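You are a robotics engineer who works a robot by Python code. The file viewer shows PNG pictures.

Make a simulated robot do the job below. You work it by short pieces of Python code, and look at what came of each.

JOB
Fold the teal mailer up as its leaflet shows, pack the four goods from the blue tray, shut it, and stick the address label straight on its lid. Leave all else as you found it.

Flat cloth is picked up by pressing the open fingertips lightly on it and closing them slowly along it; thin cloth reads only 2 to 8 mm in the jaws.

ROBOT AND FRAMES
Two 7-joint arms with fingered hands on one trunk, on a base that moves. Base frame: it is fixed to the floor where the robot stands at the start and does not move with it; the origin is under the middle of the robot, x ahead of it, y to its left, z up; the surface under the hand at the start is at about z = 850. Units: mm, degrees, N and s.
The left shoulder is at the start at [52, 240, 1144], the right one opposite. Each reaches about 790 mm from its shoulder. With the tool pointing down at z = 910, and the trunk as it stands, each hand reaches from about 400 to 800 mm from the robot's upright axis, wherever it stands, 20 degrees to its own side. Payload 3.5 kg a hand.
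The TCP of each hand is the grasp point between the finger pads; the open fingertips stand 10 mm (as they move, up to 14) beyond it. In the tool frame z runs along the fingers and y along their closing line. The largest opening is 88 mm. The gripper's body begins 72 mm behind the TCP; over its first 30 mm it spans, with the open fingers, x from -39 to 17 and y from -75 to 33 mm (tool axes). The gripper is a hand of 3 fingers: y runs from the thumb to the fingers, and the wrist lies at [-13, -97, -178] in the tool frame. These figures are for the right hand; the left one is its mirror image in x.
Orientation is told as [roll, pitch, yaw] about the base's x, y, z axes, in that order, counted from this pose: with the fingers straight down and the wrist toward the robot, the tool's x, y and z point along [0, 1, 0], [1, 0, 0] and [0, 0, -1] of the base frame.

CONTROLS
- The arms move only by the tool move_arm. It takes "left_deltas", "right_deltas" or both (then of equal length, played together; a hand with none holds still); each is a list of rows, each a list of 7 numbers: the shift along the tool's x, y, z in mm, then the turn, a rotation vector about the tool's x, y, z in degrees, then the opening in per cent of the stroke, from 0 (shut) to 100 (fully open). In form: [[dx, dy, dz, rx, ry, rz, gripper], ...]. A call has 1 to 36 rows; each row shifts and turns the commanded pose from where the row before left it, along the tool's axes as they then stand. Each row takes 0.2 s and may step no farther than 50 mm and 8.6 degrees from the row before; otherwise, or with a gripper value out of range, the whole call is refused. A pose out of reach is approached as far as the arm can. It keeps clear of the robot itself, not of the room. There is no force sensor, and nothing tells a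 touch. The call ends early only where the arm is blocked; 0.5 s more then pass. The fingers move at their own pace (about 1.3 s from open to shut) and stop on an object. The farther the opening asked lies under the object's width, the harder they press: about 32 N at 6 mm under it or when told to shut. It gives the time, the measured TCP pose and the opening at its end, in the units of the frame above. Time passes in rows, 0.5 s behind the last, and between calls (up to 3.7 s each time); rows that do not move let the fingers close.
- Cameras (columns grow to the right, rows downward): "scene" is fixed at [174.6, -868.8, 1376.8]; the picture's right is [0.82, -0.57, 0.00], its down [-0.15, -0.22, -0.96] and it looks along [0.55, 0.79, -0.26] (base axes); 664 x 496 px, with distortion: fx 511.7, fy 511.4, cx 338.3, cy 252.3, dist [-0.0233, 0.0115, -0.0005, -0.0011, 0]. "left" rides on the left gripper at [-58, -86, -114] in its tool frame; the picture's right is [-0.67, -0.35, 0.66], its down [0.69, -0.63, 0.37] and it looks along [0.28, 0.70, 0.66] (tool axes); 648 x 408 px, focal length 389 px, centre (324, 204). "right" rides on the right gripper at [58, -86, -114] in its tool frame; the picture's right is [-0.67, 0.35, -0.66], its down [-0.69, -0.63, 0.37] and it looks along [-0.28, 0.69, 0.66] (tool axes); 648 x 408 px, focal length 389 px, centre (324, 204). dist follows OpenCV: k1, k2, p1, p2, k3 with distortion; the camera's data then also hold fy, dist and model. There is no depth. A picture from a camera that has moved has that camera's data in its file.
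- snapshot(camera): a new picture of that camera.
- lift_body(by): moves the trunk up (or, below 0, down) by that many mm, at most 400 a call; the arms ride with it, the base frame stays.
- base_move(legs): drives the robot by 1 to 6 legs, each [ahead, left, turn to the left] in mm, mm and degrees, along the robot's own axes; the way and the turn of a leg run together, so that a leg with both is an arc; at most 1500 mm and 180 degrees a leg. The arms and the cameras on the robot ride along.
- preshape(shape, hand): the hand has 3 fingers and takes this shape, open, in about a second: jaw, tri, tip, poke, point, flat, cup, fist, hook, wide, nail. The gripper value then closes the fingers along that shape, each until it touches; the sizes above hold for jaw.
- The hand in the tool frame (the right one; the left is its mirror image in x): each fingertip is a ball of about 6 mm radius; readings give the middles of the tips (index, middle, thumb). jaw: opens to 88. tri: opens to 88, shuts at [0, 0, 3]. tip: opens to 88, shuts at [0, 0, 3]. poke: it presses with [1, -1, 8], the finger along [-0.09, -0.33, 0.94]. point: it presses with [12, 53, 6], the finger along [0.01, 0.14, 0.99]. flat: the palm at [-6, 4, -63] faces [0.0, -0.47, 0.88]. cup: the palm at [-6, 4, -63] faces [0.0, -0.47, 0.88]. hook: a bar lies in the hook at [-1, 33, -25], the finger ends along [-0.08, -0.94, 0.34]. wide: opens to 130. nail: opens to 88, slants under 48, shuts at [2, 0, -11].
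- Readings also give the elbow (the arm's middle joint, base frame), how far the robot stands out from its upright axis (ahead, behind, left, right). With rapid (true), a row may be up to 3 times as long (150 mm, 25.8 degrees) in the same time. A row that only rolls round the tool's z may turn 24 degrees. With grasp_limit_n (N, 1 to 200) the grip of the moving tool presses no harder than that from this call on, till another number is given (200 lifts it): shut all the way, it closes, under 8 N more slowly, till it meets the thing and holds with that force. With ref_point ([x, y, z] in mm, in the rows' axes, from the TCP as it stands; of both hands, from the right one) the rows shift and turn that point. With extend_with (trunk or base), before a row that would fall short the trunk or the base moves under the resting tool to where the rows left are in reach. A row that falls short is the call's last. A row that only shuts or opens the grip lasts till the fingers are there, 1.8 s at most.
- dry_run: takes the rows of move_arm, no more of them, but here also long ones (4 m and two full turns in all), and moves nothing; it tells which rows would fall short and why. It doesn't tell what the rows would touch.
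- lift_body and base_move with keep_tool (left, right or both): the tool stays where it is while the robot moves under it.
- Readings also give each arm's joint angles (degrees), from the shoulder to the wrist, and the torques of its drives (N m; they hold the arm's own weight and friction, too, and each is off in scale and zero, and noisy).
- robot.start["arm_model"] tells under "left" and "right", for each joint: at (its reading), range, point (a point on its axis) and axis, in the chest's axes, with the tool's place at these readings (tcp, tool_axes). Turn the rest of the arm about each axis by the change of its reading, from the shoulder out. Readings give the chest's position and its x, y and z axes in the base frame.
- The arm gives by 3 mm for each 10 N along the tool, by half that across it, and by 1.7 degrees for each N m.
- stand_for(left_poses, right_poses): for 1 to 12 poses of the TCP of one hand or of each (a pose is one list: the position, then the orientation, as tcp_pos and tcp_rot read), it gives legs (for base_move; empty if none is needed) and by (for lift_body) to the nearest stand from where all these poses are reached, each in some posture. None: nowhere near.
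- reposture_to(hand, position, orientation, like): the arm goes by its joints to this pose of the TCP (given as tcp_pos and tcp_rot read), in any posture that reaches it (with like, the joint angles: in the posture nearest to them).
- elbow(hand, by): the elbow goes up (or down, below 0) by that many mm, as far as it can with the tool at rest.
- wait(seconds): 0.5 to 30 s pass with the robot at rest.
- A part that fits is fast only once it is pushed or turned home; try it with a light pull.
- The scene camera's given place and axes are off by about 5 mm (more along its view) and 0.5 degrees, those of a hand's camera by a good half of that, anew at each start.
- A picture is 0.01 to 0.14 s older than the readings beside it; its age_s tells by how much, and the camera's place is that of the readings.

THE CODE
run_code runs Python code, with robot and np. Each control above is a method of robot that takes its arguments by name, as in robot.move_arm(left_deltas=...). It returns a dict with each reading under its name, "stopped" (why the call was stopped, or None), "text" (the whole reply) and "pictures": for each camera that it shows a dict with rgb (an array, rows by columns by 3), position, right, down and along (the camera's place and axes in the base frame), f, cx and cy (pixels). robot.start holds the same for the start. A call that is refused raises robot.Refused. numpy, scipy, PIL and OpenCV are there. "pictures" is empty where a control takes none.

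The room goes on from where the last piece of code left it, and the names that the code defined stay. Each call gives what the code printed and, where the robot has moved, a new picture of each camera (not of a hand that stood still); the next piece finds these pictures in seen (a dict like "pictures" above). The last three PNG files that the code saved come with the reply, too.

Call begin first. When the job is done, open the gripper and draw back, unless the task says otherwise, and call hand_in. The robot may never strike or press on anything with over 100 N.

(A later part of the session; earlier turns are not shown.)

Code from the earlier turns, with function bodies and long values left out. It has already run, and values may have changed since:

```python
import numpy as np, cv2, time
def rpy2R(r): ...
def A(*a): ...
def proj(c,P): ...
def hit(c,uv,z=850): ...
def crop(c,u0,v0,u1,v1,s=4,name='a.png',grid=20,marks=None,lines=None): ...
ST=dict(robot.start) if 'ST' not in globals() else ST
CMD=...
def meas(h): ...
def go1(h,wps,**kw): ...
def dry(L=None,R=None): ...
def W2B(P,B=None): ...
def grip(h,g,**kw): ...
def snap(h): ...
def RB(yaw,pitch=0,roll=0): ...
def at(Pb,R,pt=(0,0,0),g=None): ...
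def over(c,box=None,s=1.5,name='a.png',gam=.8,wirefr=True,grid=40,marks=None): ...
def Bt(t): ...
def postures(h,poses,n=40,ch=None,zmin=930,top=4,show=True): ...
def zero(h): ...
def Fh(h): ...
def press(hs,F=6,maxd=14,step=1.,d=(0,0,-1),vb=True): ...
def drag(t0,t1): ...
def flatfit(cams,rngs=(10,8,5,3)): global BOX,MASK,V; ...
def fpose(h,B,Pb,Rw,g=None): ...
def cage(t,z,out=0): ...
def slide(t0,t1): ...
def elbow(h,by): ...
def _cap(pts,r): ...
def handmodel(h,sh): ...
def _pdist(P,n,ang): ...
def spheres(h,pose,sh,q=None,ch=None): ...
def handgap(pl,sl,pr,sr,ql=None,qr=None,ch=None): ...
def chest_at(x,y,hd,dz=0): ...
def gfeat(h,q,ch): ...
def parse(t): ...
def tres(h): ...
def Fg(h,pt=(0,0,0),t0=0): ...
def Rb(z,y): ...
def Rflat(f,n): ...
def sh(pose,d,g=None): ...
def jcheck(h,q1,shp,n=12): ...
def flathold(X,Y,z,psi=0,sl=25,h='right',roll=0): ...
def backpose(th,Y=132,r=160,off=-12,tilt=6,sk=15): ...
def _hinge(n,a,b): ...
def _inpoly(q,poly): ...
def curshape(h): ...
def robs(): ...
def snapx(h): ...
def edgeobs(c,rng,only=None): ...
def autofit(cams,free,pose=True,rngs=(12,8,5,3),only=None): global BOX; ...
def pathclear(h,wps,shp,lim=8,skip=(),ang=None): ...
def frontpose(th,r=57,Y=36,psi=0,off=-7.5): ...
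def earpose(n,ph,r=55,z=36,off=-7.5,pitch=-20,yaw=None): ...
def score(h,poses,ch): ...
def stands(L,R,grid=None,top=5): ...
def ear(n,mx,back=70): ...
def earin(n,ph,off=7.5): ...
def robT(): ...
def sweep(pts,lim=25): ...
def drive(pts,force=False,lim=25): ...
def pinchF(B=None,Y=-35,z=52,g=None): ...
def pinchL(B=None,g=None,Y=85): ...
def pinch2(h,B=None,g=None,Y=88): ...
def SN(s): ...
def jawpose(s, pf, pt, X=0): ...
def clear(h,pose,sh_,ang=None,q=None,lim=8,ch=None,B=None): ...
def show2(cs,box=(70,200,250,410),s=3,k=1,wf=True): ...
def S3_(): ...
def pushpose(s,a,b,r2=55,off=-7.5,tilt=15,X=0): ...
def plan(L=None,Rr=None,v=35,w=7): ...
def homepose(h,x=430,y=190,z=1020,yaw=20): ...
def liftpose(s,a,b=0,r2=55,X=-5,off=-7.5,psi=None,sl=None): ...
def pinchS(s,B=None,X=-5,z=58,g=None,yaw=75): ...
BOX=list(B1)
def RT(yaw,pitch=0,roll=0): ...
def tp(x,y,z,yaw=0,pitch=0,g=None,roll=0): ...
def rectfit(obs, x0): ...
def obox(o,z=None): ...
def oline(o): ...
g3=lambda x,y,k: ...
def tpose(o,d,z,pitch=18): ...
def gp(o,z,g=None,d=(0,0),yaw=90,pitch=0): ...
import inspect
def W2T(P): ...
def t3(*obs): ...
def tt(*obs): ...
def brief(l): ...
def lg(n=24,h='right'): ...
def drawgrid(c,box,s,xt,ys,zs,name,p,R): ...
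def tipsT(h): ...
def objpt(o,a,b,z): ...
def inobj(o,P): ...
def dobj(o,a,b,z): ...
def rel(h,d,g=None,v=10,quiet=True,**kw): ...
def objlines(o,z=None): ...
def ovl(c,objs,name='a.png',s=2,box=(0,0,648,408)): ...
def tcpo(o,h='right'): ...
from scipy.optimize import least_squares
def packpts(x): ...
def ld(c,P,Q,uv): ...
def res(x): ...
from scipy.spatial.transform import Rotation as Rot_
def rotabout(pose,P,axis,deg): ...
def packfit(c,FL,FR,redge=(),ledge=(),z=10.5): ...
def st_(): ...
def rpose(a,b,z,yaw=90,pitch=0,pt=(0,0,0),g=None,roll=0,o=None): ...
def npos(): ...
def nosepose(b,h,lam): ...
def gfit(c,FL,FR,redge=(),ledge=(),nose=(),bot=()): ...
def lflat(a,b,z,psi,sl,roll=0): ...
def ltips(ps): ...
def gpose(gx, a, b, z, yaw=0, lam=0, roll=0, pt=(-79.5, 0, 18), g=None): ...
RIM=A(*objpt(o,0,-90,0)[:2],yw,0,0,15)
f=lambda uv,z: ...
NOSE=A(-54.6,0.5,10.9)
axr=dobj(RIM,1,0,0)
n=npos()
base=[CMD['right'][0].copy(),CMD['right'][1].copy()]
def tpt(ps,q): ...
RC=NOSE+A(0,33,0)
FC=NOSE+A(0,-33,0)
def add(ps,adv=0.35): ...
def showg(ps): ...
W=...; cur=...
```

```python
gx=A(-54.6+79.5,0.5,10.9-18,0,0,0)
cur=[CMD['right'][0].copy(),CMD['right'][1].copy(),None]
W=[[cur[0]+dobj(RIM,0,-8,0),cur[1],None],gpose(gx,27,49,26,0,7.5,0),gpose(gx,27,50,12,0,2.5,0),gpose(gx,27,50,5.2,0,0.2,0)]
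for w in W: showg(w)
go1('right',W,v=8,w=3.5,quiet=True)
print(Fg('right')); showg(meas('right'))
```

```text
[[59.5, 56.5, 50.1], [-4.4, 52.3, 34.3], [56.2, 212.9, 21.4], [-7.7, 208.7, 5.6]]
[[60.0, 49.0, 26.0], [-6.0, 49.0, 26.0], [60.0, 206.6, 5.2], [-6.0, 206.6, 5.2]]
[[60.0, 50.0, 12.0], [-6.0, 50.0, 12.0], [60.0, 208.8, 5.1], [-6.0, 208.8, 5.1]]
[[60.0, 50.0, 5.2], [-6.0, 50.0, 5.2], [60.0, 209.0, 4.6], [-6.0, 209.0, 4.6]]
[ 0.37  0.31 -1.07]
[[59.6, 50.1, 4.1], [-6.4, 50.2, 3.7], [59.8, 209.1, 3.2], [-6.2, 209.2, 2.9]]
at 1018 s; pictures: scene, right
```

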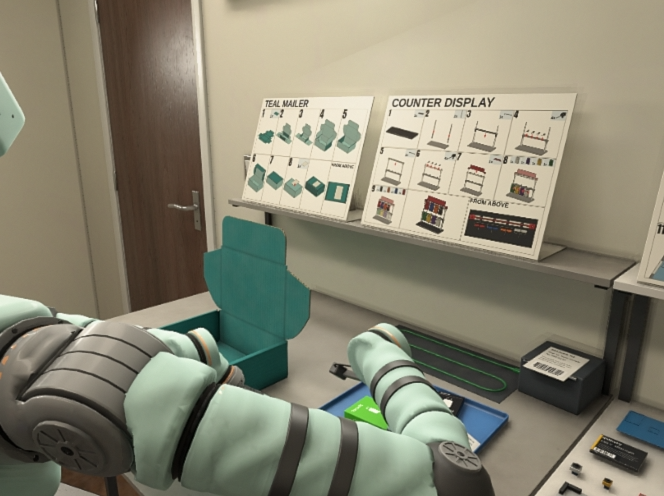

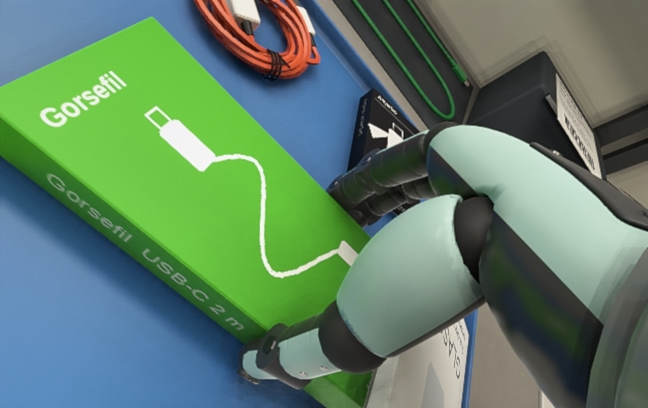

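```python
grip('right',88,grasp_limit_n=40)
go1('right',[[CMD['right'][0]+dobj(RIM,0,6,40),None,None],rpose(-10,40,120,45,0),rpose(-20,-10,120,80,0)],v=25)
c=snap('right'); crop(c,0,0,648,408,2,'a.png')
```

```text
right t 1022.7 [ 674.2 -445.8  970.9] [-0.2 -0.5 95.4] err [-1.61 -1.21  0.9 ] [ 0.52 -0.15  0.1 ] w 79.8 q [ 12  83   5  83 145 -97 -35] el [ 436 -662 1113]
at 1023 s; pictures: scene, right, a.png
```

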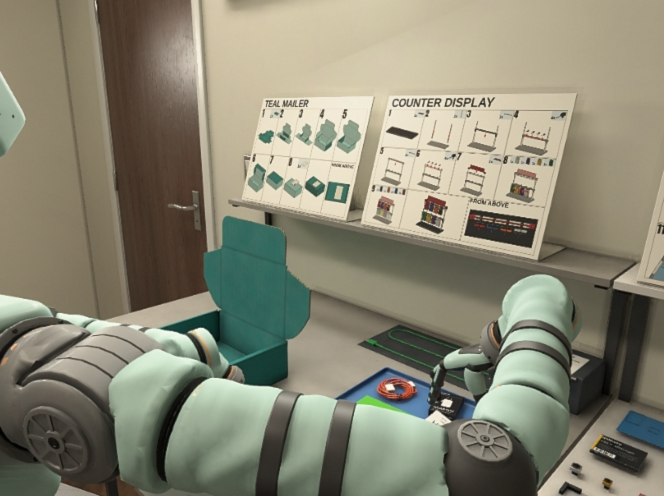

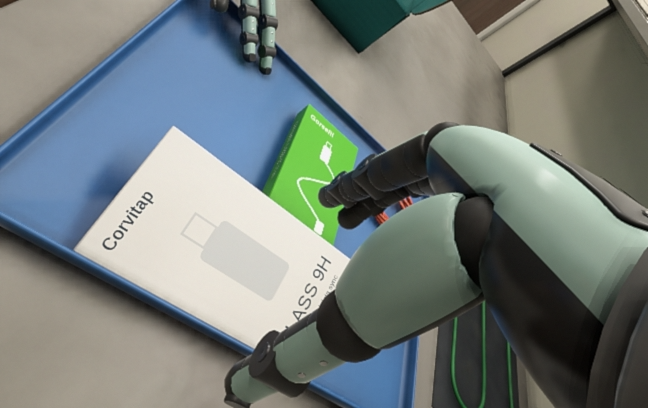

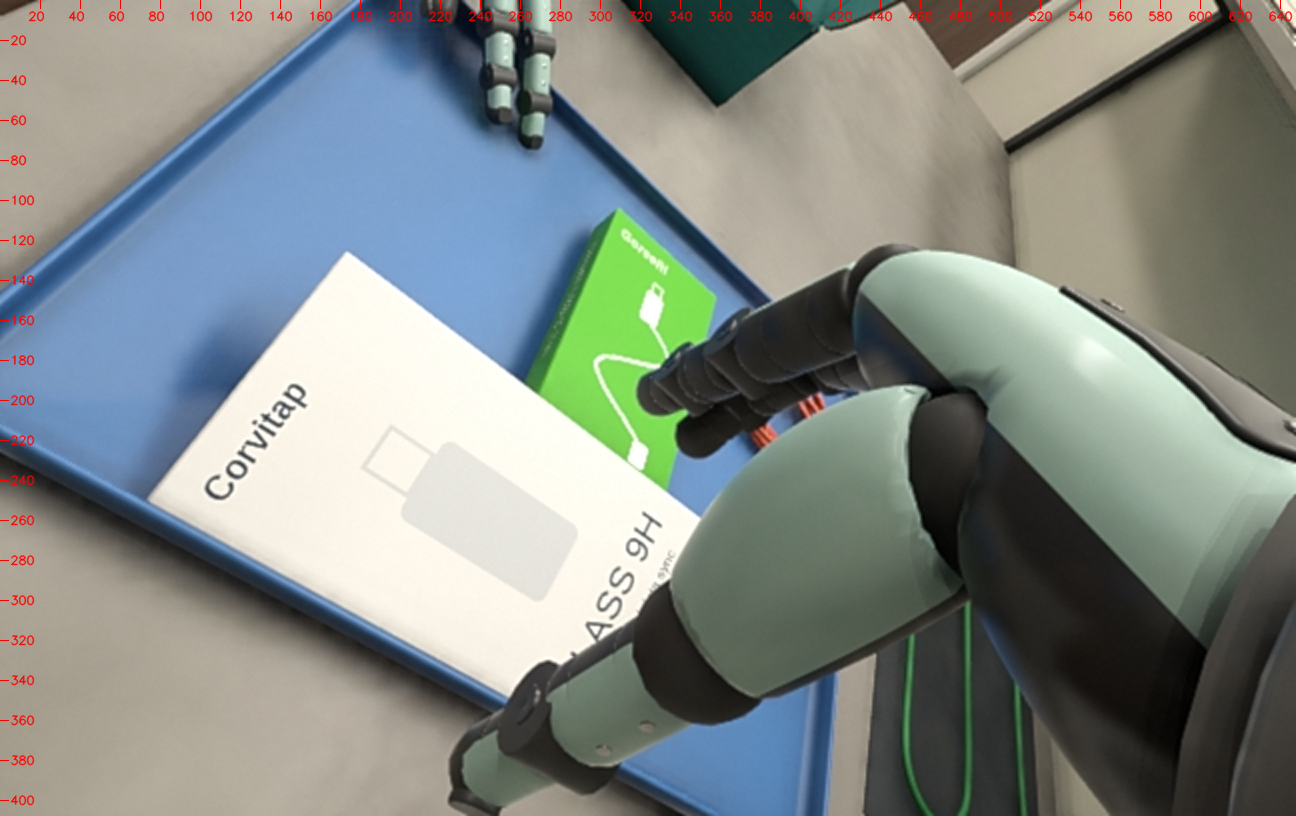

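```python
f=lambda uv,z:inobj(RIM,W2T(hit(c,uv,850+z))).round(1)
FRp=f((74,249),10); print('FR',FRp,'rim',f((100,261),15),f((250,345),15))
for z in (33,36,39,42):
    q=f((173,125.5),z); print(z,q,np.linalg.norm(q-FRp).round(1),f((349,258),z))
print('green',f((309,104),22),f((265,193),22),f((358,148),22))
```

```text
FR [-90.4  -3.6  10. ] rim [-77.2  -4.6  15. ] [21.  -6.5 15. ]
33 [-89.6  82.6  33. ] 89.2 [67.4 81.1 33. ]
36 [-89.6  80.1  36. ] 87.6 [65.1 78.6 36. ]
39 [-89.6  77.6  39. ] 86.2 [62.7 76.1 39. ]
42 [-89.6  75.1  42. ] 85.0 [60.3 73.6 42. ]
green [ -9.3 210.6  22. ] [-13.   92.4  22. ] [ 57.  211.6  22. ]
at 1023 s; pictures: none, as the robot has not moved
```

```python
FP=(-2,23.5,3.2)
def fpose(a,b,z,sg,g=None): return rpose(a,b,z,90,sg,FP,g)
pre=[fpose(-34,100,90,25,40),fpose(-34,103,42,35),fpose(-34,93,16,35)]
flip=[fpose(-34,80,15,35),fpose(-34,72,28,35),fpose(-33,58,45,33),fpose(-22,46,54,25),fpose(-12,38,60,16),fpose(-10,33,62,9)]
print(dry(None,pre+flip)[:200],[handgap(CMD['left'],'flat',w,40) for w in pre+flip])
go1('right',pre,v=22)
print(inobj(RIM,tipsT('right')),Fg('right'))
```

```text
every row is in reach
right fingertips at the last pose, as now bent (base frame): [[662.0, -382.0, 907.0], [676.0, -379.0, 908.0], [690.0, -467.0, 923.0]] [(147, 'index', 'middle'), (108, 'index', 'middle'), (104, 'index', 'middle'), (114, 'index', 'index'), (126, 'index', 'middle'), (146, 'index', 'middle'), (168, 'index', 'middle'), (186, 'index', 'middle'), (195, 'index', 'middle')]
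right t 1025.1 [ 637.9 -366.8  882.5] [ -0.1  34.8 105.3] err [ 0.1  -0.54  0.4 ] [ 0.21 -0.03  0.06] w 36.2 q [  41   74  -33   99  114 -108   -7] el [ 488 -587 1087]
[[-40.84  91.45  16.7 ]
 [-26.64  92.96  16.41]
 [-36.04  53.65  44.32]] [-0.18 -0.3   0.53]
at 1025 s; pictures: scene, right
```

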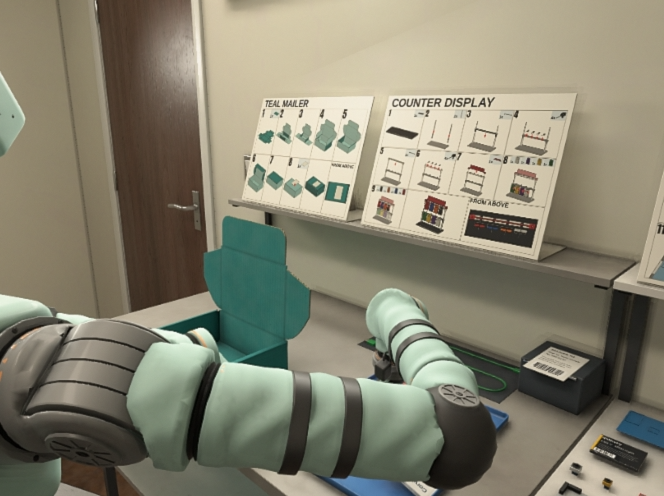

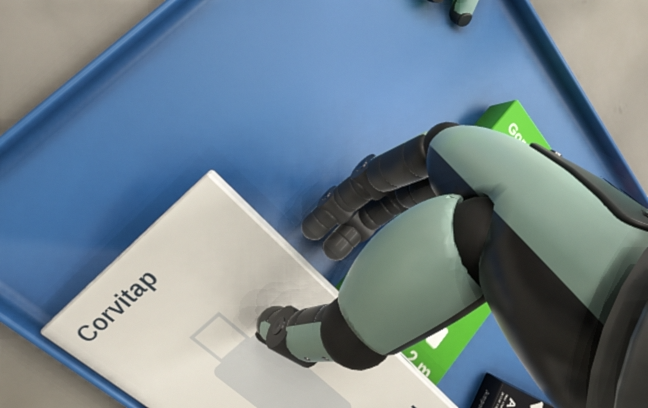

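```python
go1('right',[fpose(-34,77,15,35)]+flip[1:3],v=7,w=3)
print(inobj(RIM,tipsT('right')),Fg('right'))
```

```text
right t 1027.3 [ 646.8 -400.7  910. ] [ -0.1  32.9 105.4] err [-1.34 -0.41 -0.48] [ 0.12 -0.05  0.16] w 36.2 q [  37   80  -27   98  120 -108  -12] el [ 484 -613 1108]
[[-41.33  59.25  43.95]
 [-27.03  58.45  44.51]
 [-36.36  18.23  71.1 ]] [0.25 0.05 0.63]
at 1027 s; pictures: scene, right
```

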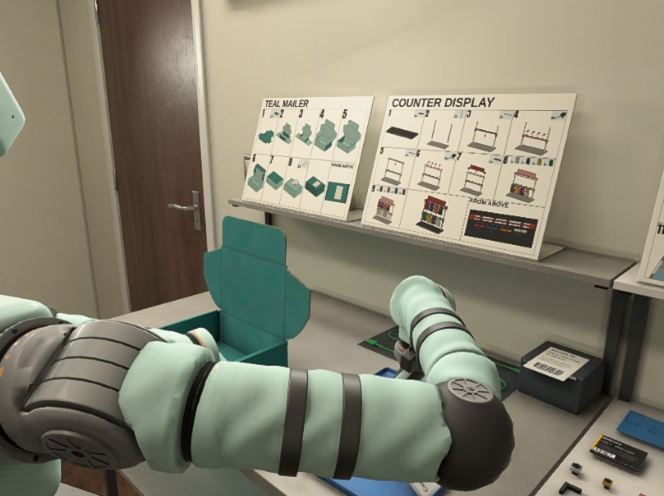

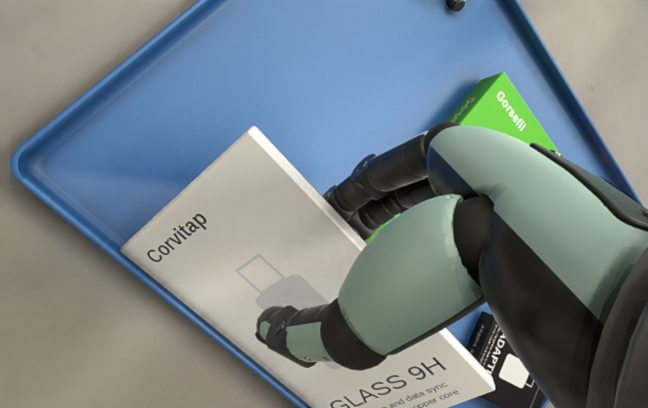

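```python
go1('right',[fpose(-27,46,47,28),fpose(-15,37,53,18),fpose(-10,32,58,10)],v=7,w=3)
print(inobj(RIM,tipsT('right')),Fg('right'))
ca=snap('right')
grip('right',0,grasp_limit_n=20)
print(inobj(RIM,tipsT('right')),Fg('right'),ST['right_width'])
crop(ca,0,0,648,408,1,'a.png')
```

```text
right t 1029.7 [ 678.6 -422.7  915.9] [  0.   10.  105.4] err [0.2  1.05 0.67] [0.  0.  0.1] w 36.2 q [  26   79  -12   82  135 -100  -38] el [ 461 -632 1098]
[[-16.47  34.37  58.62]
 [ -2.17  33.41  58.8 ]
 [-11.49 -13.99  67.66]] [ 0.49  0.09 -0.05]
[[-15.37  14.03  62.27]
 [ -2.37  13.88  61.9 ]
 [-10.74  -1.97  65.94]] [-0.29 -0.36  0.7 ] 5.3
at 1032 s; pictures: scene, right, a.png
```

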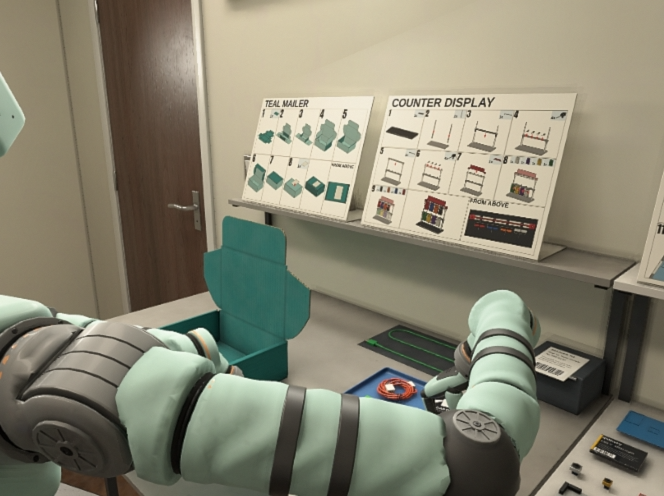

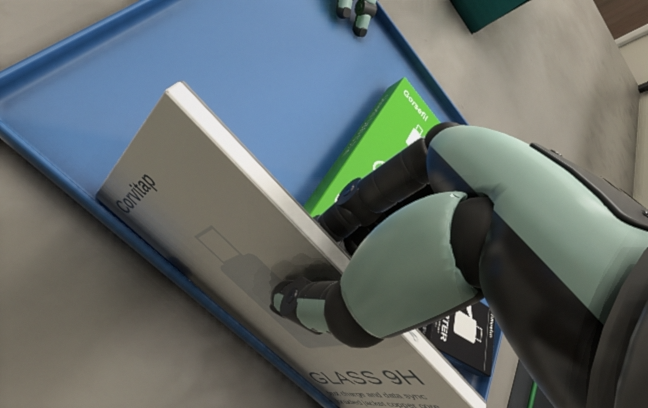

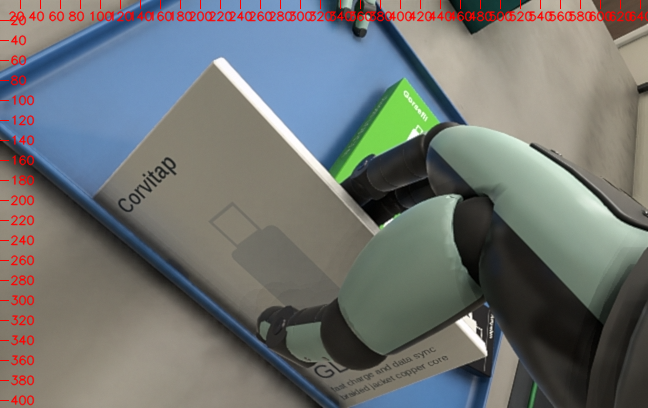

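```python
go1('right',[[CMD['right'][0]+dobj(RIM,0,6,25),None,None],rpose(-15,15,135,85,0)],v=15,w=4)
for i in range(4): rel('left',A(0,0,6),v=4)
hp=homepose('left',x=-100,y=0,z=0) if False else None
lw=[lflat(-70,235,45,-38,36),lflat(-170,300,90,-38,36),lflat(-270,520,170,-15,30),lflat(-270,700,190,0,30)]
print(pathclear('left',lw[1:],'flat',lim=15))
go1('left',lw,v=35)
c=snap('right'); crop(c,60,40,540,408,2.5,'a.png',grid=10) if False else crop(c,60,40,540,408,2,'a.png',grid=20)
print(ST['right_width'])
```

```text
right t 1033.1 [ 674.2 -418.4  985.5] [ -0.1   0.  100.4] err [0.17 0.76 0.5 ] [ 0.02 -0.1   0.1 ] w 2.5 q [ 22  85  -4  83 148 -99 -35] el [ 454 -647 1127]
({'index-table': (11.0, 0.0), 'middle-table': (7.0, 0.0), 'thumb-tray': (-6.0, 0.0), 'index-tray': (-7.0, 0.0), 'middle-tray': (-7.0, 0.0), 'palm-tray': (17.0, 0.0)}, 'no track')
Traceback (most recent call last):
  File "code203", line 6, in <module>
    go1('left',lw,v=35)
    ~~~^^^^^^^^^^^^^^^^
  File "code30", line 11, in play
    if not t.startswith('every'): raise Halt('dry run: '+t[:400])
                                  ^^^^^^^^^^^^^^^^^^^^^^^^^^^^^^^
Halt: dry run: left hand would fall short: row 9, 10, 11, 12 (row 9: joint 4 at its end (1 is at the shoulder); short by 30.0 mm and 3.0 degrees; another posture of the arm reaches the last pose; with extend_with the robot looks for a place from which the rows are in reach)
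left fingertips at the last pose, as now bent (base frame): [[243.0, 156.0, 1044.0], [241.0, 175.0, 1031.0], [213.0, 125.0, 1057.0]]
at 1037 s; pictures: scene, right, left
```

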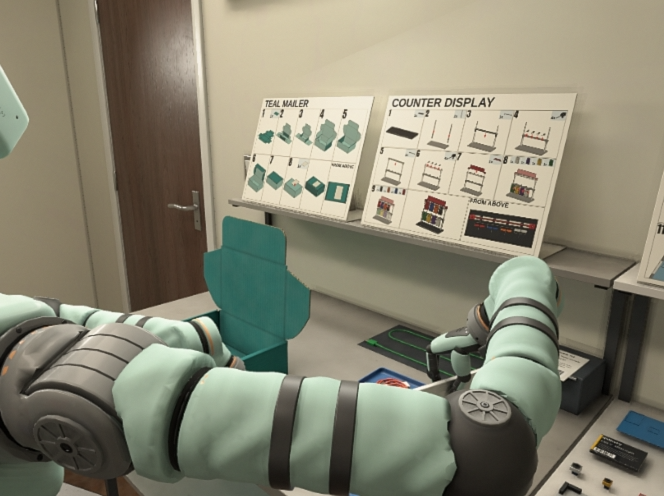

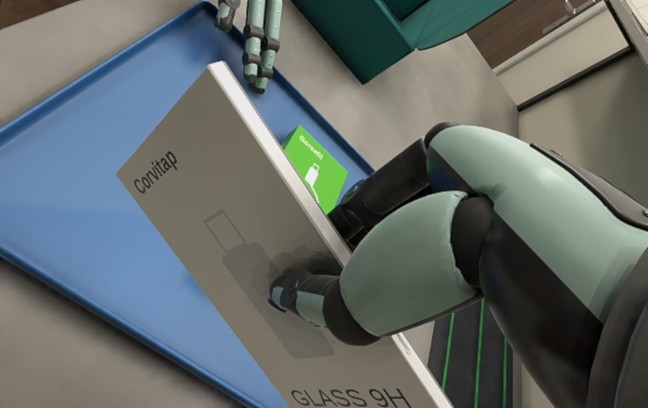

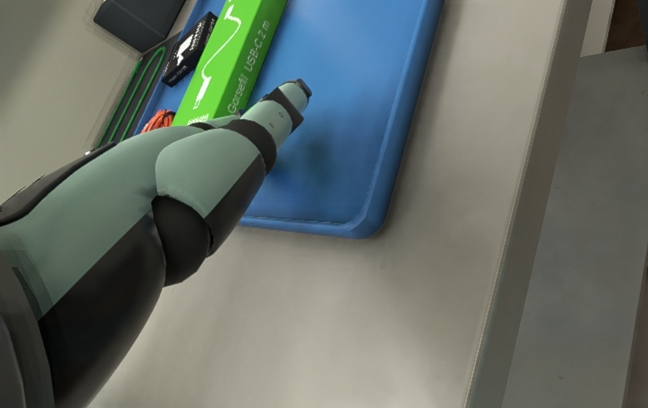

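```python
hp=[A(281,121,1020),rpy2R([0,0,15.6]) if True else None,None]
lw=[lflat(-70,235,45,-38,36),lflat(-150,300,110,-38,36),lflat(-170,480,190,-20,36),hp]
print(dry(lw,None)[:100])
go1('left',lw,v=35)
c=snap('right'); crop(c,60,40,540,408,2,'a.png',grid=20)
print(ST['right_width'],ST['right_fingertips'])
```

```text
every row is in reach
left fingertips at the last pose, as now bent (base frame): [[363.0, 135.0, 10
left t 1040.8 [ 280.1  123.5 1019.8] [-0.1  0.  15.6] err [-0.9  2.5 -0.2] [-0.1  -0.03 -0.  ] w 0.1 q [ 70  84 -51 137  92 -80  79] el [ -68  250 1188]
2.2 [[7.1, 4.5, 2.4], [-9.6, 5.1, 4.1], [-0.9, -9.7, 2.7]]
at 1041 s; pictures: scene, left, a.png
```

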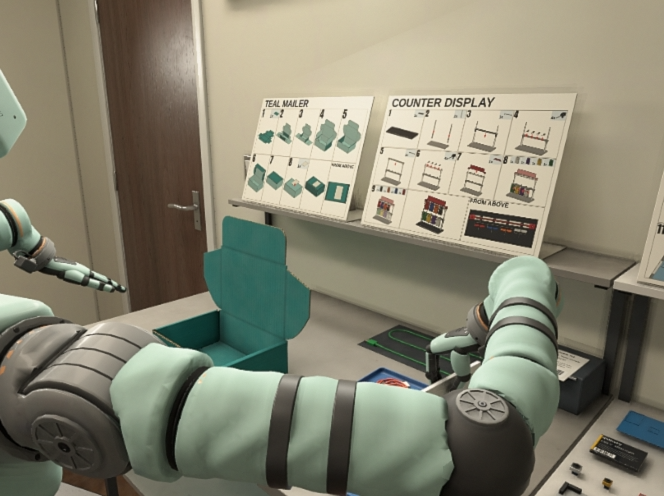

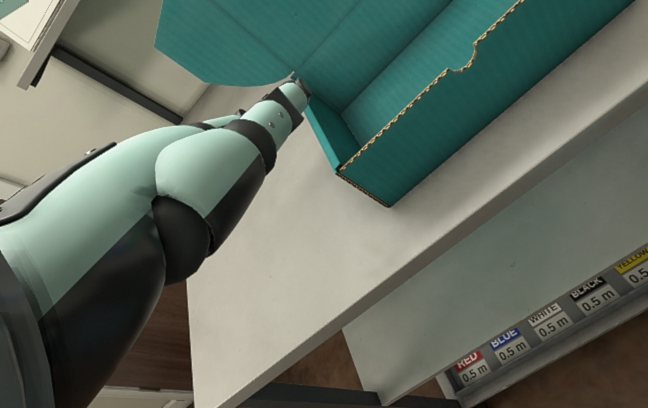

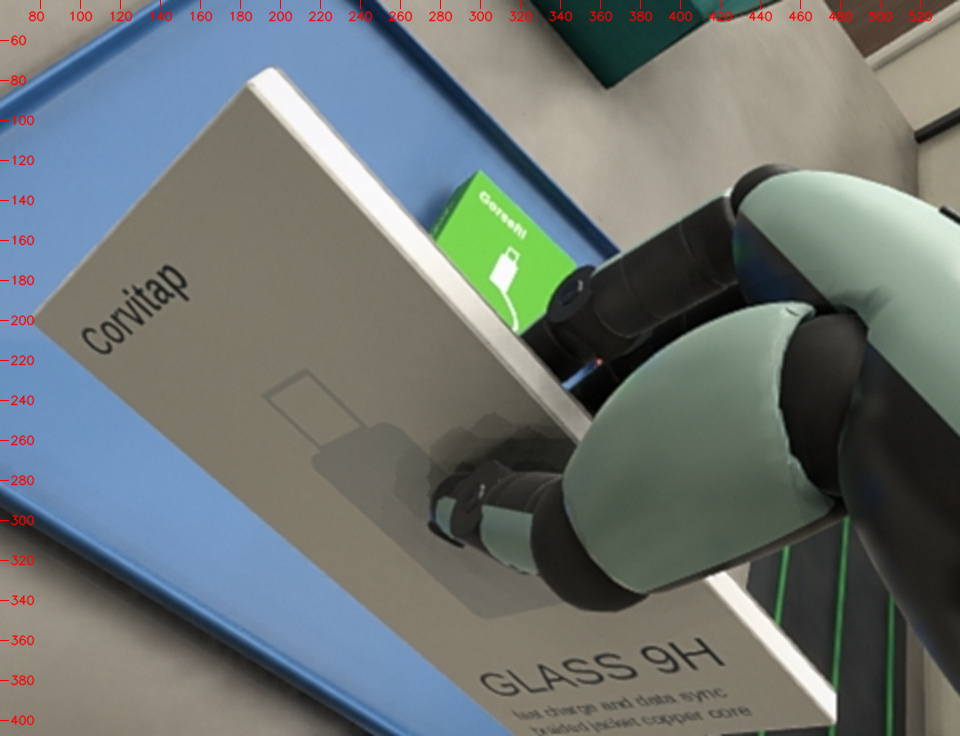

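```python
def wfit(c,TF,BF,TR=None,bedge=(),tedge=()):
    p,R=meas('right')
    def pts(x):
        Rm=Rot_.from_rotvec(np.radians(x[3:])).as_matrix()
        return [p+R@(x[:3]+Rm@A(a,0,b)) for a,b in [(81.8,-43.6),(81.8,43.6),(-81.8,43.6),(-81.8,-43.6)]]
    def rs(x):
        a,b,cc,d=pts(x)
        return np.r_[np.array(proj(c,a))-TF,np.array(proj(c,b))-BF,(np.array(proj(c,d))-TR) if TR else [],[ld(c,b,cc,u) for u in bedge],[ld(c,a,d,u) for u in tedge]]
    s=least_squares(rs,A(0,-4,22,0,0,0)); print(np.round(s.x,1),np.round(s.fun,1)); return s.x
wx=wfit(c,(184,81),(76,200),(476,402),[(315,408)])
go1('right',[rpose(-30,80,190,45,-10),at((-20,-150,200),RB(10,-20))],v=25,w=5)
c=snap('right'); crop(c,0,0,648,408,2,'a.png',grid=20)
```

```text
[-5.6 -5.5 20.6  5.2  3.5  0.8] [ 0.  -0.   0.   0.1 -0.   0.   0. ]
right t 1046.1 [ 529.5  -81.1 1049.8] [  0.2 -19.9  21.5] err [-1.27  2.4  -0.2 ] [0.14 0.16 0.12] w 2.1 q [  79   48  -56  125   85 -140  142] el [ 537 -395 1128]
at 1046 s; pictures: scene, right, a.png
```

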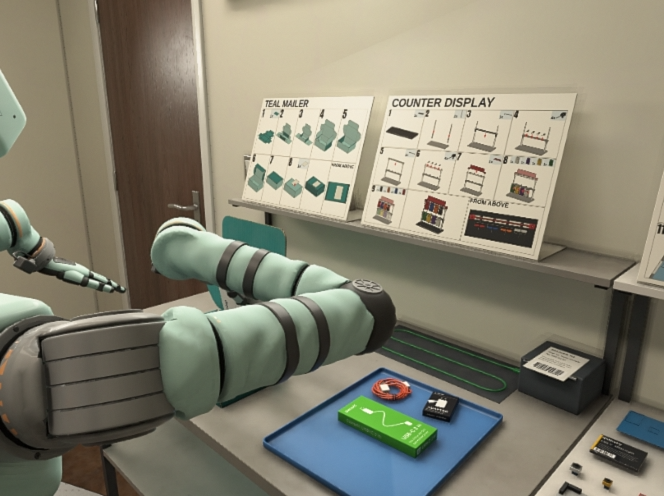

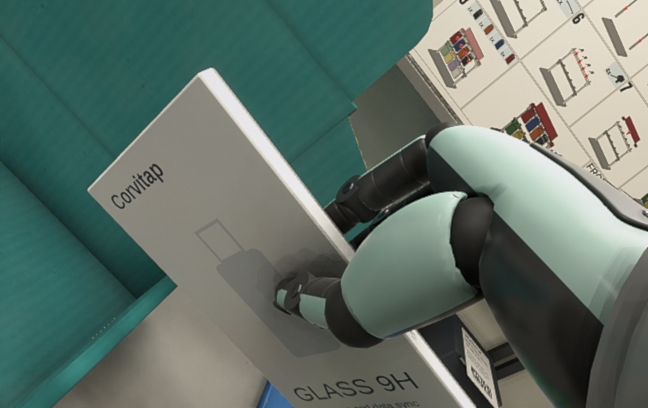

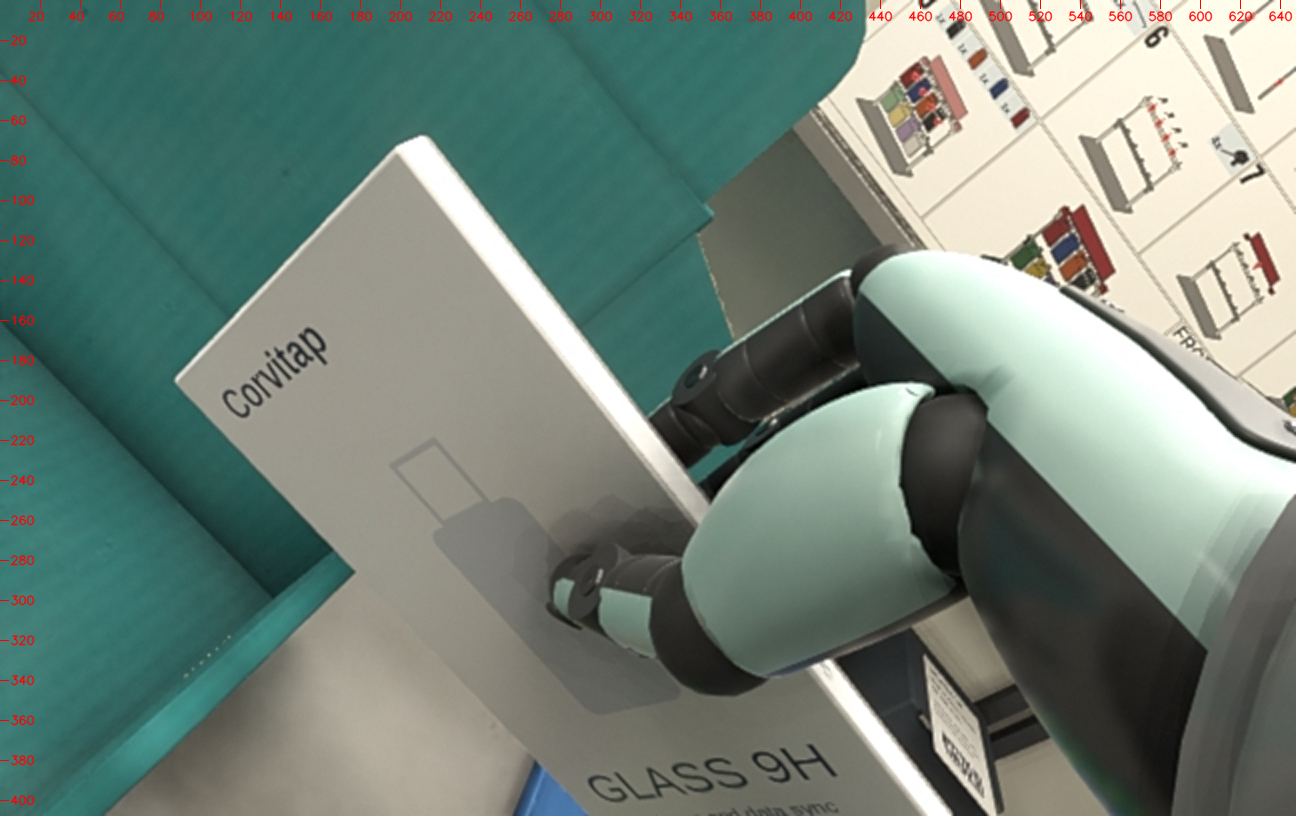

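```python
wx=wfit(c,(198,74),(87,189),None,[(177,286),(262,375),(293,408)],[(340,251),(461,408)])
Rm=Rot_.from_rotvec(np.radians(wx[3:])).as_matrix()
BE=wx[:3]+Rm@A(0,3.2,43.6); print(BE,[ (wx[:3]+Rm@A(s*81.8,3.2,43.6)).round(0) for s in (1,-1)])
TH=(0,-29,3)
def P_(X,z,sg,pt,g=None,Y=0): return at((X,Y,z),RB(0,sg),pt,g)
inn=[P_(35,115,-27,BE,Y=-40),P_(45,100,-28,BE),P_(62,40,-28,BE),P_(68,9,-28,BE)]
lay=[P_(10,48,-22,TH),P_(-3,32,-12,TH),P_(-6,26,-9,TH),P_(-26,26,-6,TH),P_(-20,110,-10,TH)]
print(dry(None,inn+lay)[:300])
for w in inn: print(clear('right',w,5,lim=15))
for w in lay: print(clear('right',w,50,lim=15))
```

```text
[-2.9  0.  26.7  9.1  3.2  6.6] [ 0.5 -0.4 -0.2  0.2  0.7 -0.2 -0.1 -1.4  0.7]
[-0.42 -3.52 70.16] [array([81.,  6., 66.]), array([-82., -13.,  74.])]
every row is in reach
right fingertips at the last pose, as now bent (base frame): [[533.0, 75.0, 966.0], [534.0, 58.0, 966.0], [518.0, 67.0, 964.0]]
Traceback (most recent call last):
  File "code206", line 9, in <module>
    for w in inn: print(clear('right',w,5,lim=15))
                        ~~~~~^^^^^^^^^^^^^^^^^^^^
  File "code82", line 4, in clear
    out=_clear0(h,pose,sh_,ang,q,lim,ch,B)
TypeError: unsupported operand type(s) for /: 'tuple' and 'int'
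at 1046 s; pictures: scene
```

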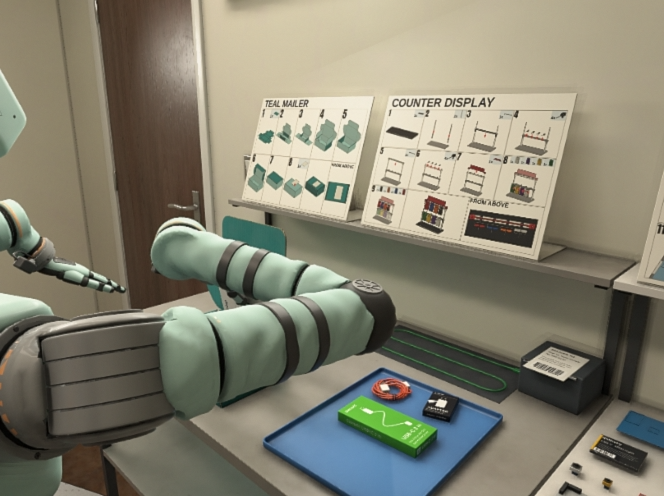

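```python
THP=(0,-29,3); TH=2.8
import types,builtins
mine={'FP','W','NOSE','PK','RC','FC','BE','P_','f','ax','base','add','cur','n','L','ph','lw','hp','g4','gx','d','t','c','R','p','F','Rm','TH','w','h','a','b','k','s','r','o','q','z','i','l','ps','pk','lr','mid','ctr','cs','tst','piv','wps','Pb','Pn','Pt','rp','ft','lines','marks','inn','lay','pre','flip','rel','lg','ld','res','tt','t3','brief','showg','tpt','npos','ang','sg','yw','up','ov','off','hz','tgt','sl','psi','ro','g','uv','y','cl','ca','cb','cq','lp','bl','w0'}
def names(co):
    import dis
    s={i.argval for i in dis.get_instructions(co) if i.opname in('LOAD_GLOBAL',)}
    for k in co.co_consts:
        if isinstance(k,types.CodeType): s|=names(k)
    return s
for nm,fn in list(globals().items()):
    if isinstance(fn,types.FunctionType) and fn.__code__.co_filename.startswith('code') and int(fn.__code__.co_filename[4:])<118:
        u=names(fn.__code__)&mine
        if u: print(nm,fn.__code__.co_filename,u)
```

```text
jawpose code79 {'W'}
pushpose code88 {'W'}
pinchS code104 {'W'}
at 1046 s; pictures: none, as the robot has not moved
```

```python
for nm,fn in list(globals().items()):
    if isinstance(fn,types.FunctionType) and not fn.__code__.co_filename.startswith('code'):
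        u=names(fn.__code__)&mine
        if u: print(nm,fn.__code__.co_filename,u)
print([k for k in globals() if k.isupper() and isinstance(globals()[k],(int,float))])
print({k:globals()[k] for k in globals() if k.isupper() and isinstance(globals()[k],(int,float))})
```

```text
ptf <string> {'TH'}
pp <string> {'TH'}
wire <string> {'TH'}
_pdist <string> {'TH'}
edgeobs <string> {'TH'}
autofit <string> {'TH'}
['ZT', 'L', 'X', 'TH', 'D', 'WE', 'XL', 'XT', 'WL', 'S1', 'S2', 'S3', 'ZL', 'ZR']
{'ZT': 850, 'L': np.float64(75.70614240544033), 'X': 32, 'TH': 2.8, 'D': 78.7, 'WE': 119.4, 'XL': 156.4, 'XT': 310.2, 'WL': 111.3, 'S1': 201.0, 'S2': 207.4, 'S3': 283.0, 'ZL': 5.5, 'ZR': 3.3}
at 1046 s; pictures: none, as the robot has not moved
```

```python
W=122.8
for w in inn: print(clear('right',w,5,lim=15))
for w in lay: print(clear('right',w,50,lim=15))
print(pathclear('right',inn,5,lim=15))
over(c,(0,0,648,408),2,'a.png',True) if False else None
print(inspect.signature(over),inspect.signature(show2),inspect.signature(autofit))
```

```text
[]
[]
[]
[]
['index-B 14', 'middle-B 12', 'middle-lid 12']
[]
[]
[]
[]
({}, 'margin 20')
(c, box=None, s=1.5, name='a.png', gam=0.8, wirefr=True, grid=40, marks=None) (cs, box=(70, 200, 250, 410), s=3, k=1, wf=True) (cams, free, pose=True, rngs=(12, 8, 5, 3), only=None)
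at 1046 s; pictures: none, as the robot has not moved
```

```python
over(c,(0,0,648,408),2,'a.png'); over(snap('left'),(0,0,648,408),2,'b.png')
```

```text
at 1046 s; pictures: a.png, b.png
```

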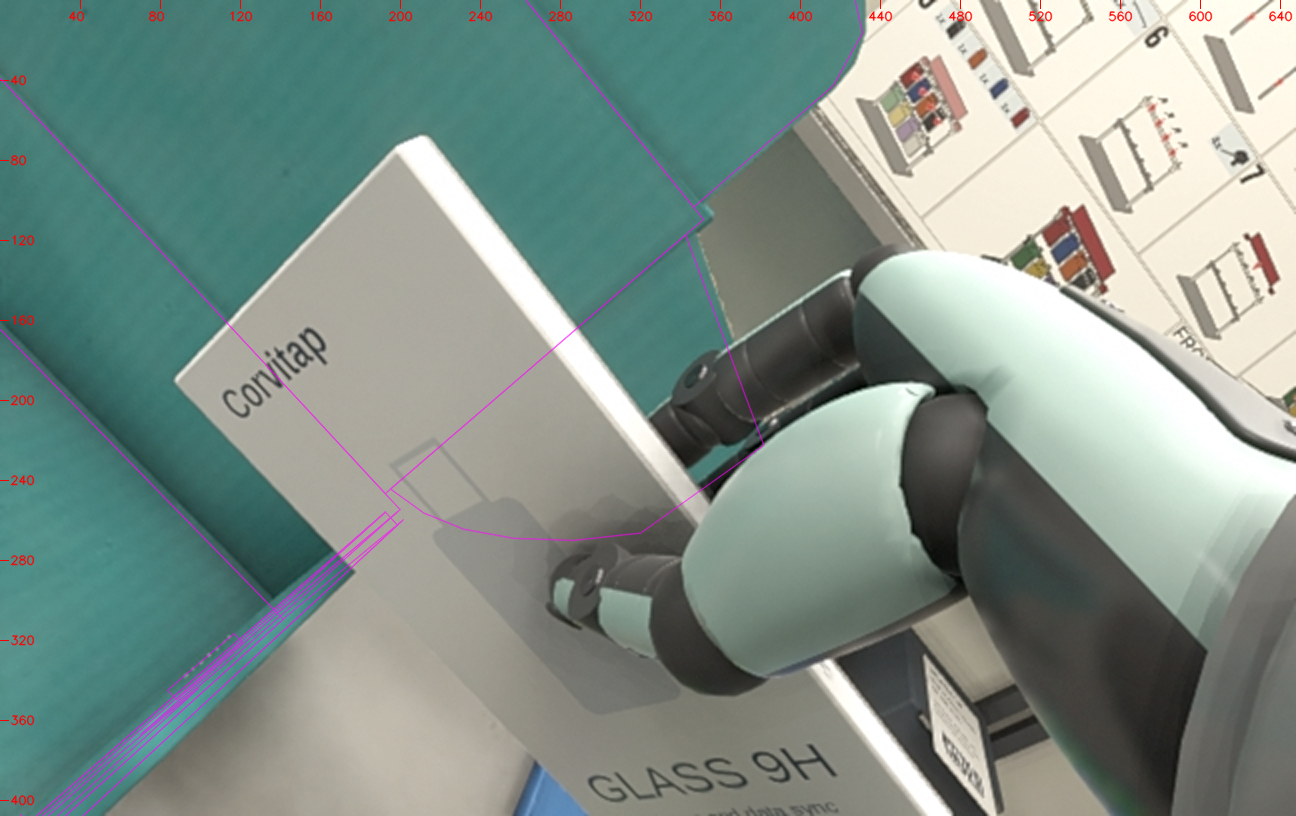

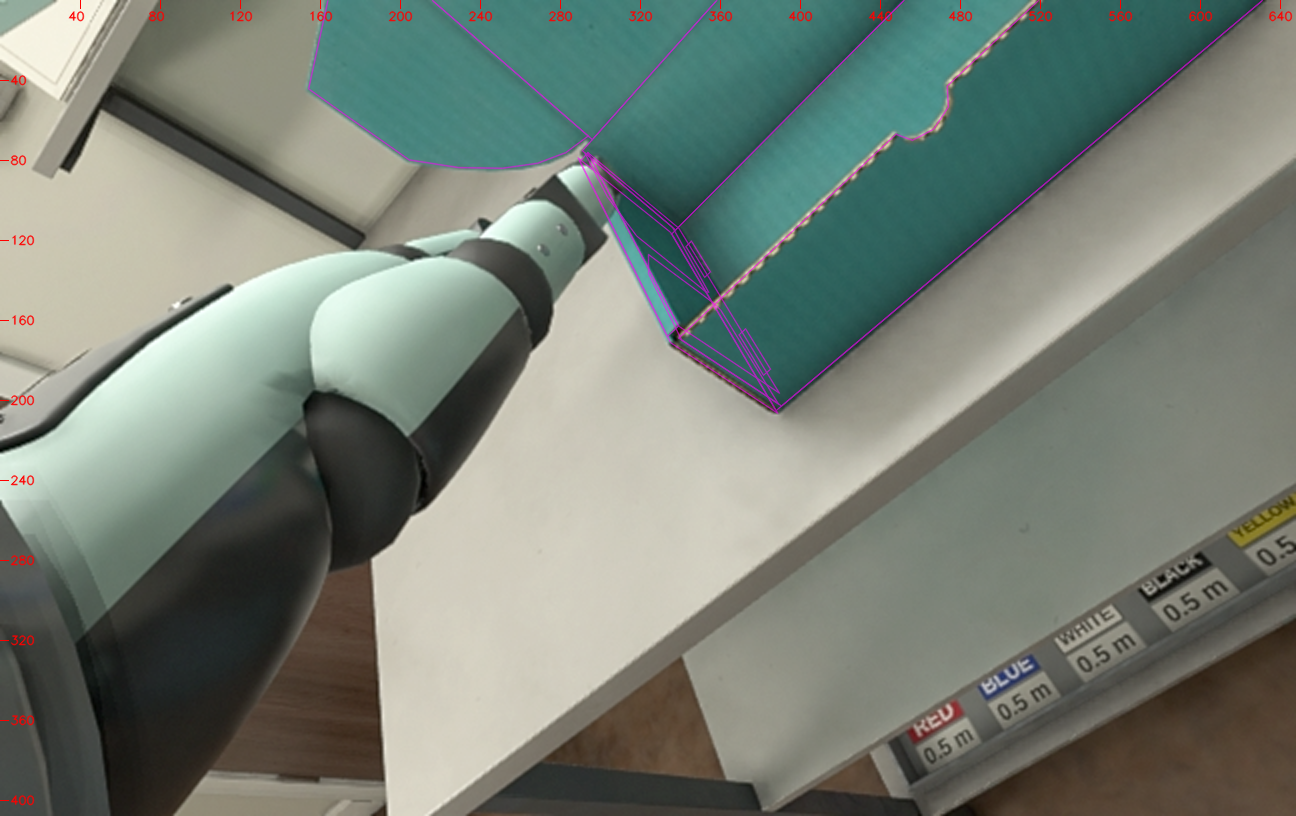

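```python
go1('right',[P_(30,115,-27,BE,Y=-40),P_(40,100,-28,BE),P_(56,45,-28,BE),P_(60,18,-28,BE)],v=20,w=5)
c=snap('right'); over(c,(0,0,648,408),2,'a.png'); print(Fg('right'))
```

```text
right t 1050.2 [548.4  74.  933.3] [  0.  -27.8  11.5] err [-1.69  0.12  1.7 ] [-0.04  0.2   0.05] w 1.7 q [  85   17  -77   77   55 -119  142] el [ 468 -246 1090]
[ 0.07  0.13 -0.03]
at 1050 s; pictures: scene, right, a.png
```

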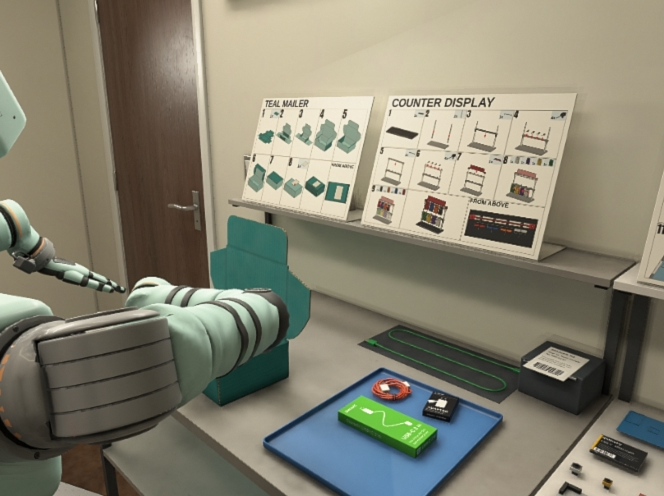

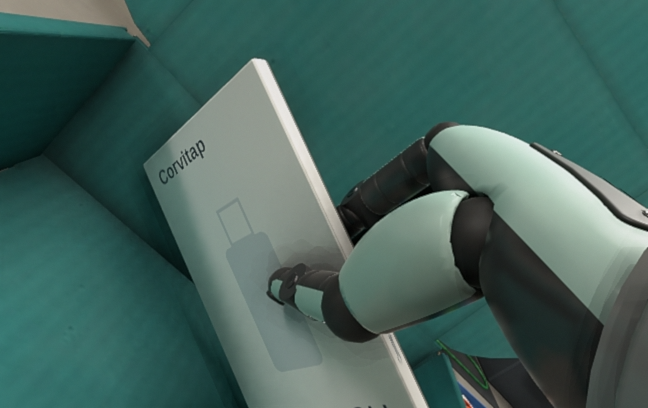

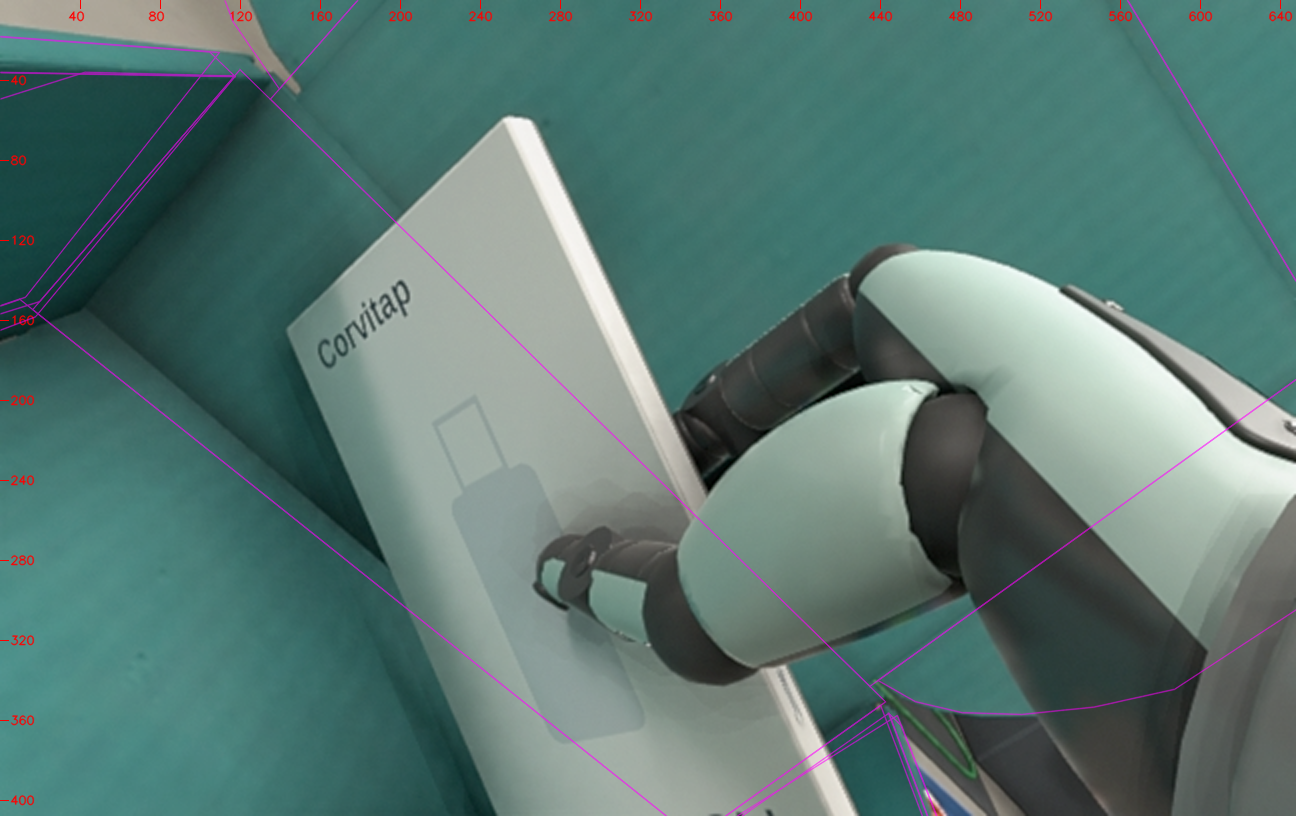

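```python
wx=wfit(c,(252,60),(143,165),None,[(192,283),(248,408)],[(340,245),(419,408)])
p,R=meas('right'); Rm=Rot_.from_rotvec(np.radians(wx[3:])).as_matrix()
cl=snap('left')
for uv,z in [((43,154),2.8)]: print('floor corner',W2B(hit(c,uv,850+z),BOX), W2B(hit(c,(190,282),852.8),BOX))
B0=list(BOX)
print([W2B(p+R@(wx[:3]+Rm@A(a,3.2,b)),BOX).round(0) for a,b in [(81.8,-43.6),(81.8,43.6),(-81.8,43.6),(-81.8,-43.6)]], ST['right_fingertips'])
over(cl,(0,0,648,408),2,'b.png')
```

```text
[ 1.9 -1.9 26.4  9.1  1.3 29.2] [-0.2  0.1 -0.6  0.2  1.2 -0.6  0.5 -0.2]
floor corner [ 89.92 114.33   2.8 ] [84.52 16.15  2.8 ]
[array([ 63.,  70., 118.]), array([92., 75., 36.]), array([ 20., -67.,   2.]), array([ -9., -73.,  84.])] [[2.1, 5.7, 3.4], [-9.7, 0.4, 2.0], [3.1, -8.9, 1.9]]
at 1050 s; pictures: b.png
```

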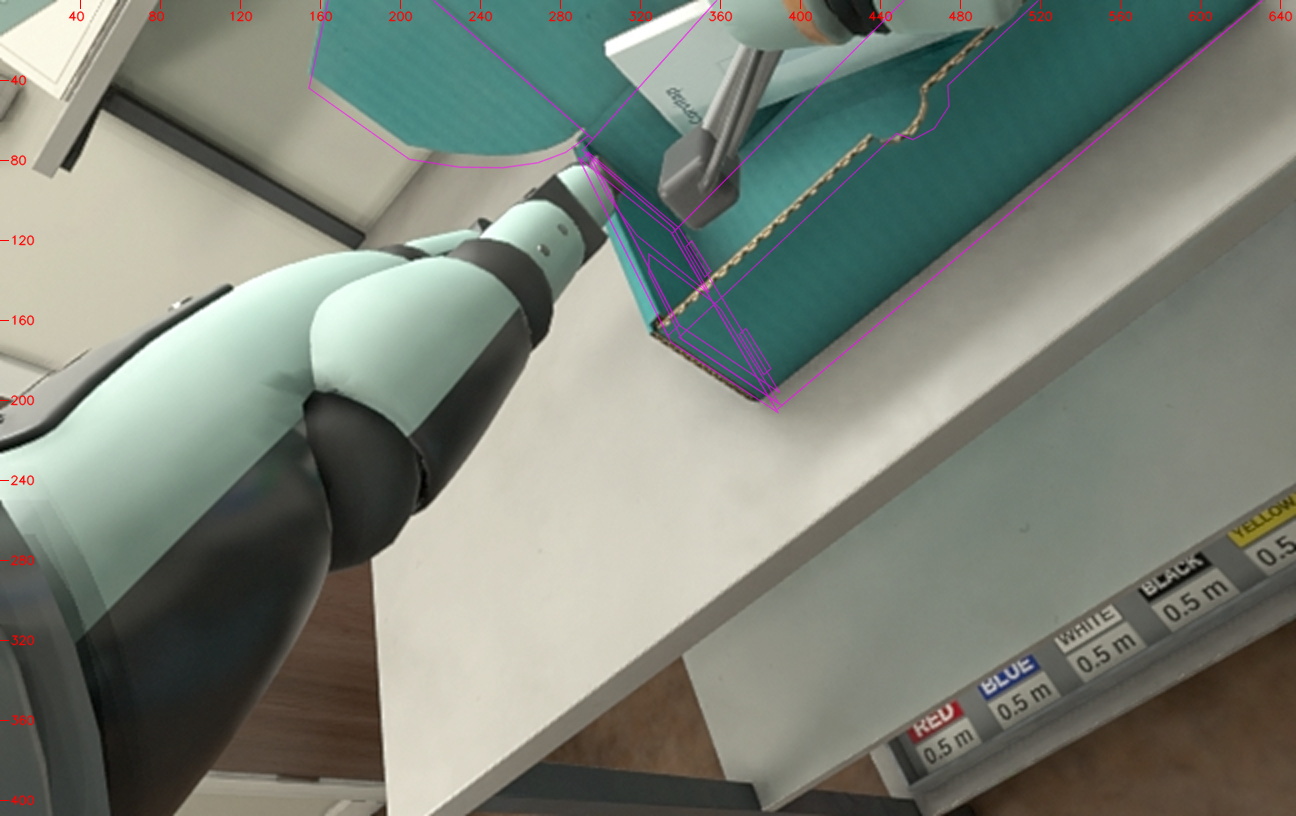

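```python
grip('right',9,grasp_limit_n=30)
rel('right',A(0,0,-7),g=16,v=4)
grip('right',35)
c=snap('right'); cl=snap('left')
BOX[0]+=8*np.cos(np.radians(BOX[2])); BOX[1]+=8*np.sin(np.radians(BOX[2])); BOX[2]-=2.2
autofit([c,cl,snap('scene')],[],True); print(BOX)
over(c,(0,0,648,408),2,'a.png'); over(cl,(0,0,648,408),2,'b.png')
```

```text
fit [527.4  71.6   9.1] {} n [5, 24, 53] med 0.33
[527.4322385351996, 71.55603276894982, 9.120964187272817]
at 1053 s; pictures: scene, right, a.png, b.png
```

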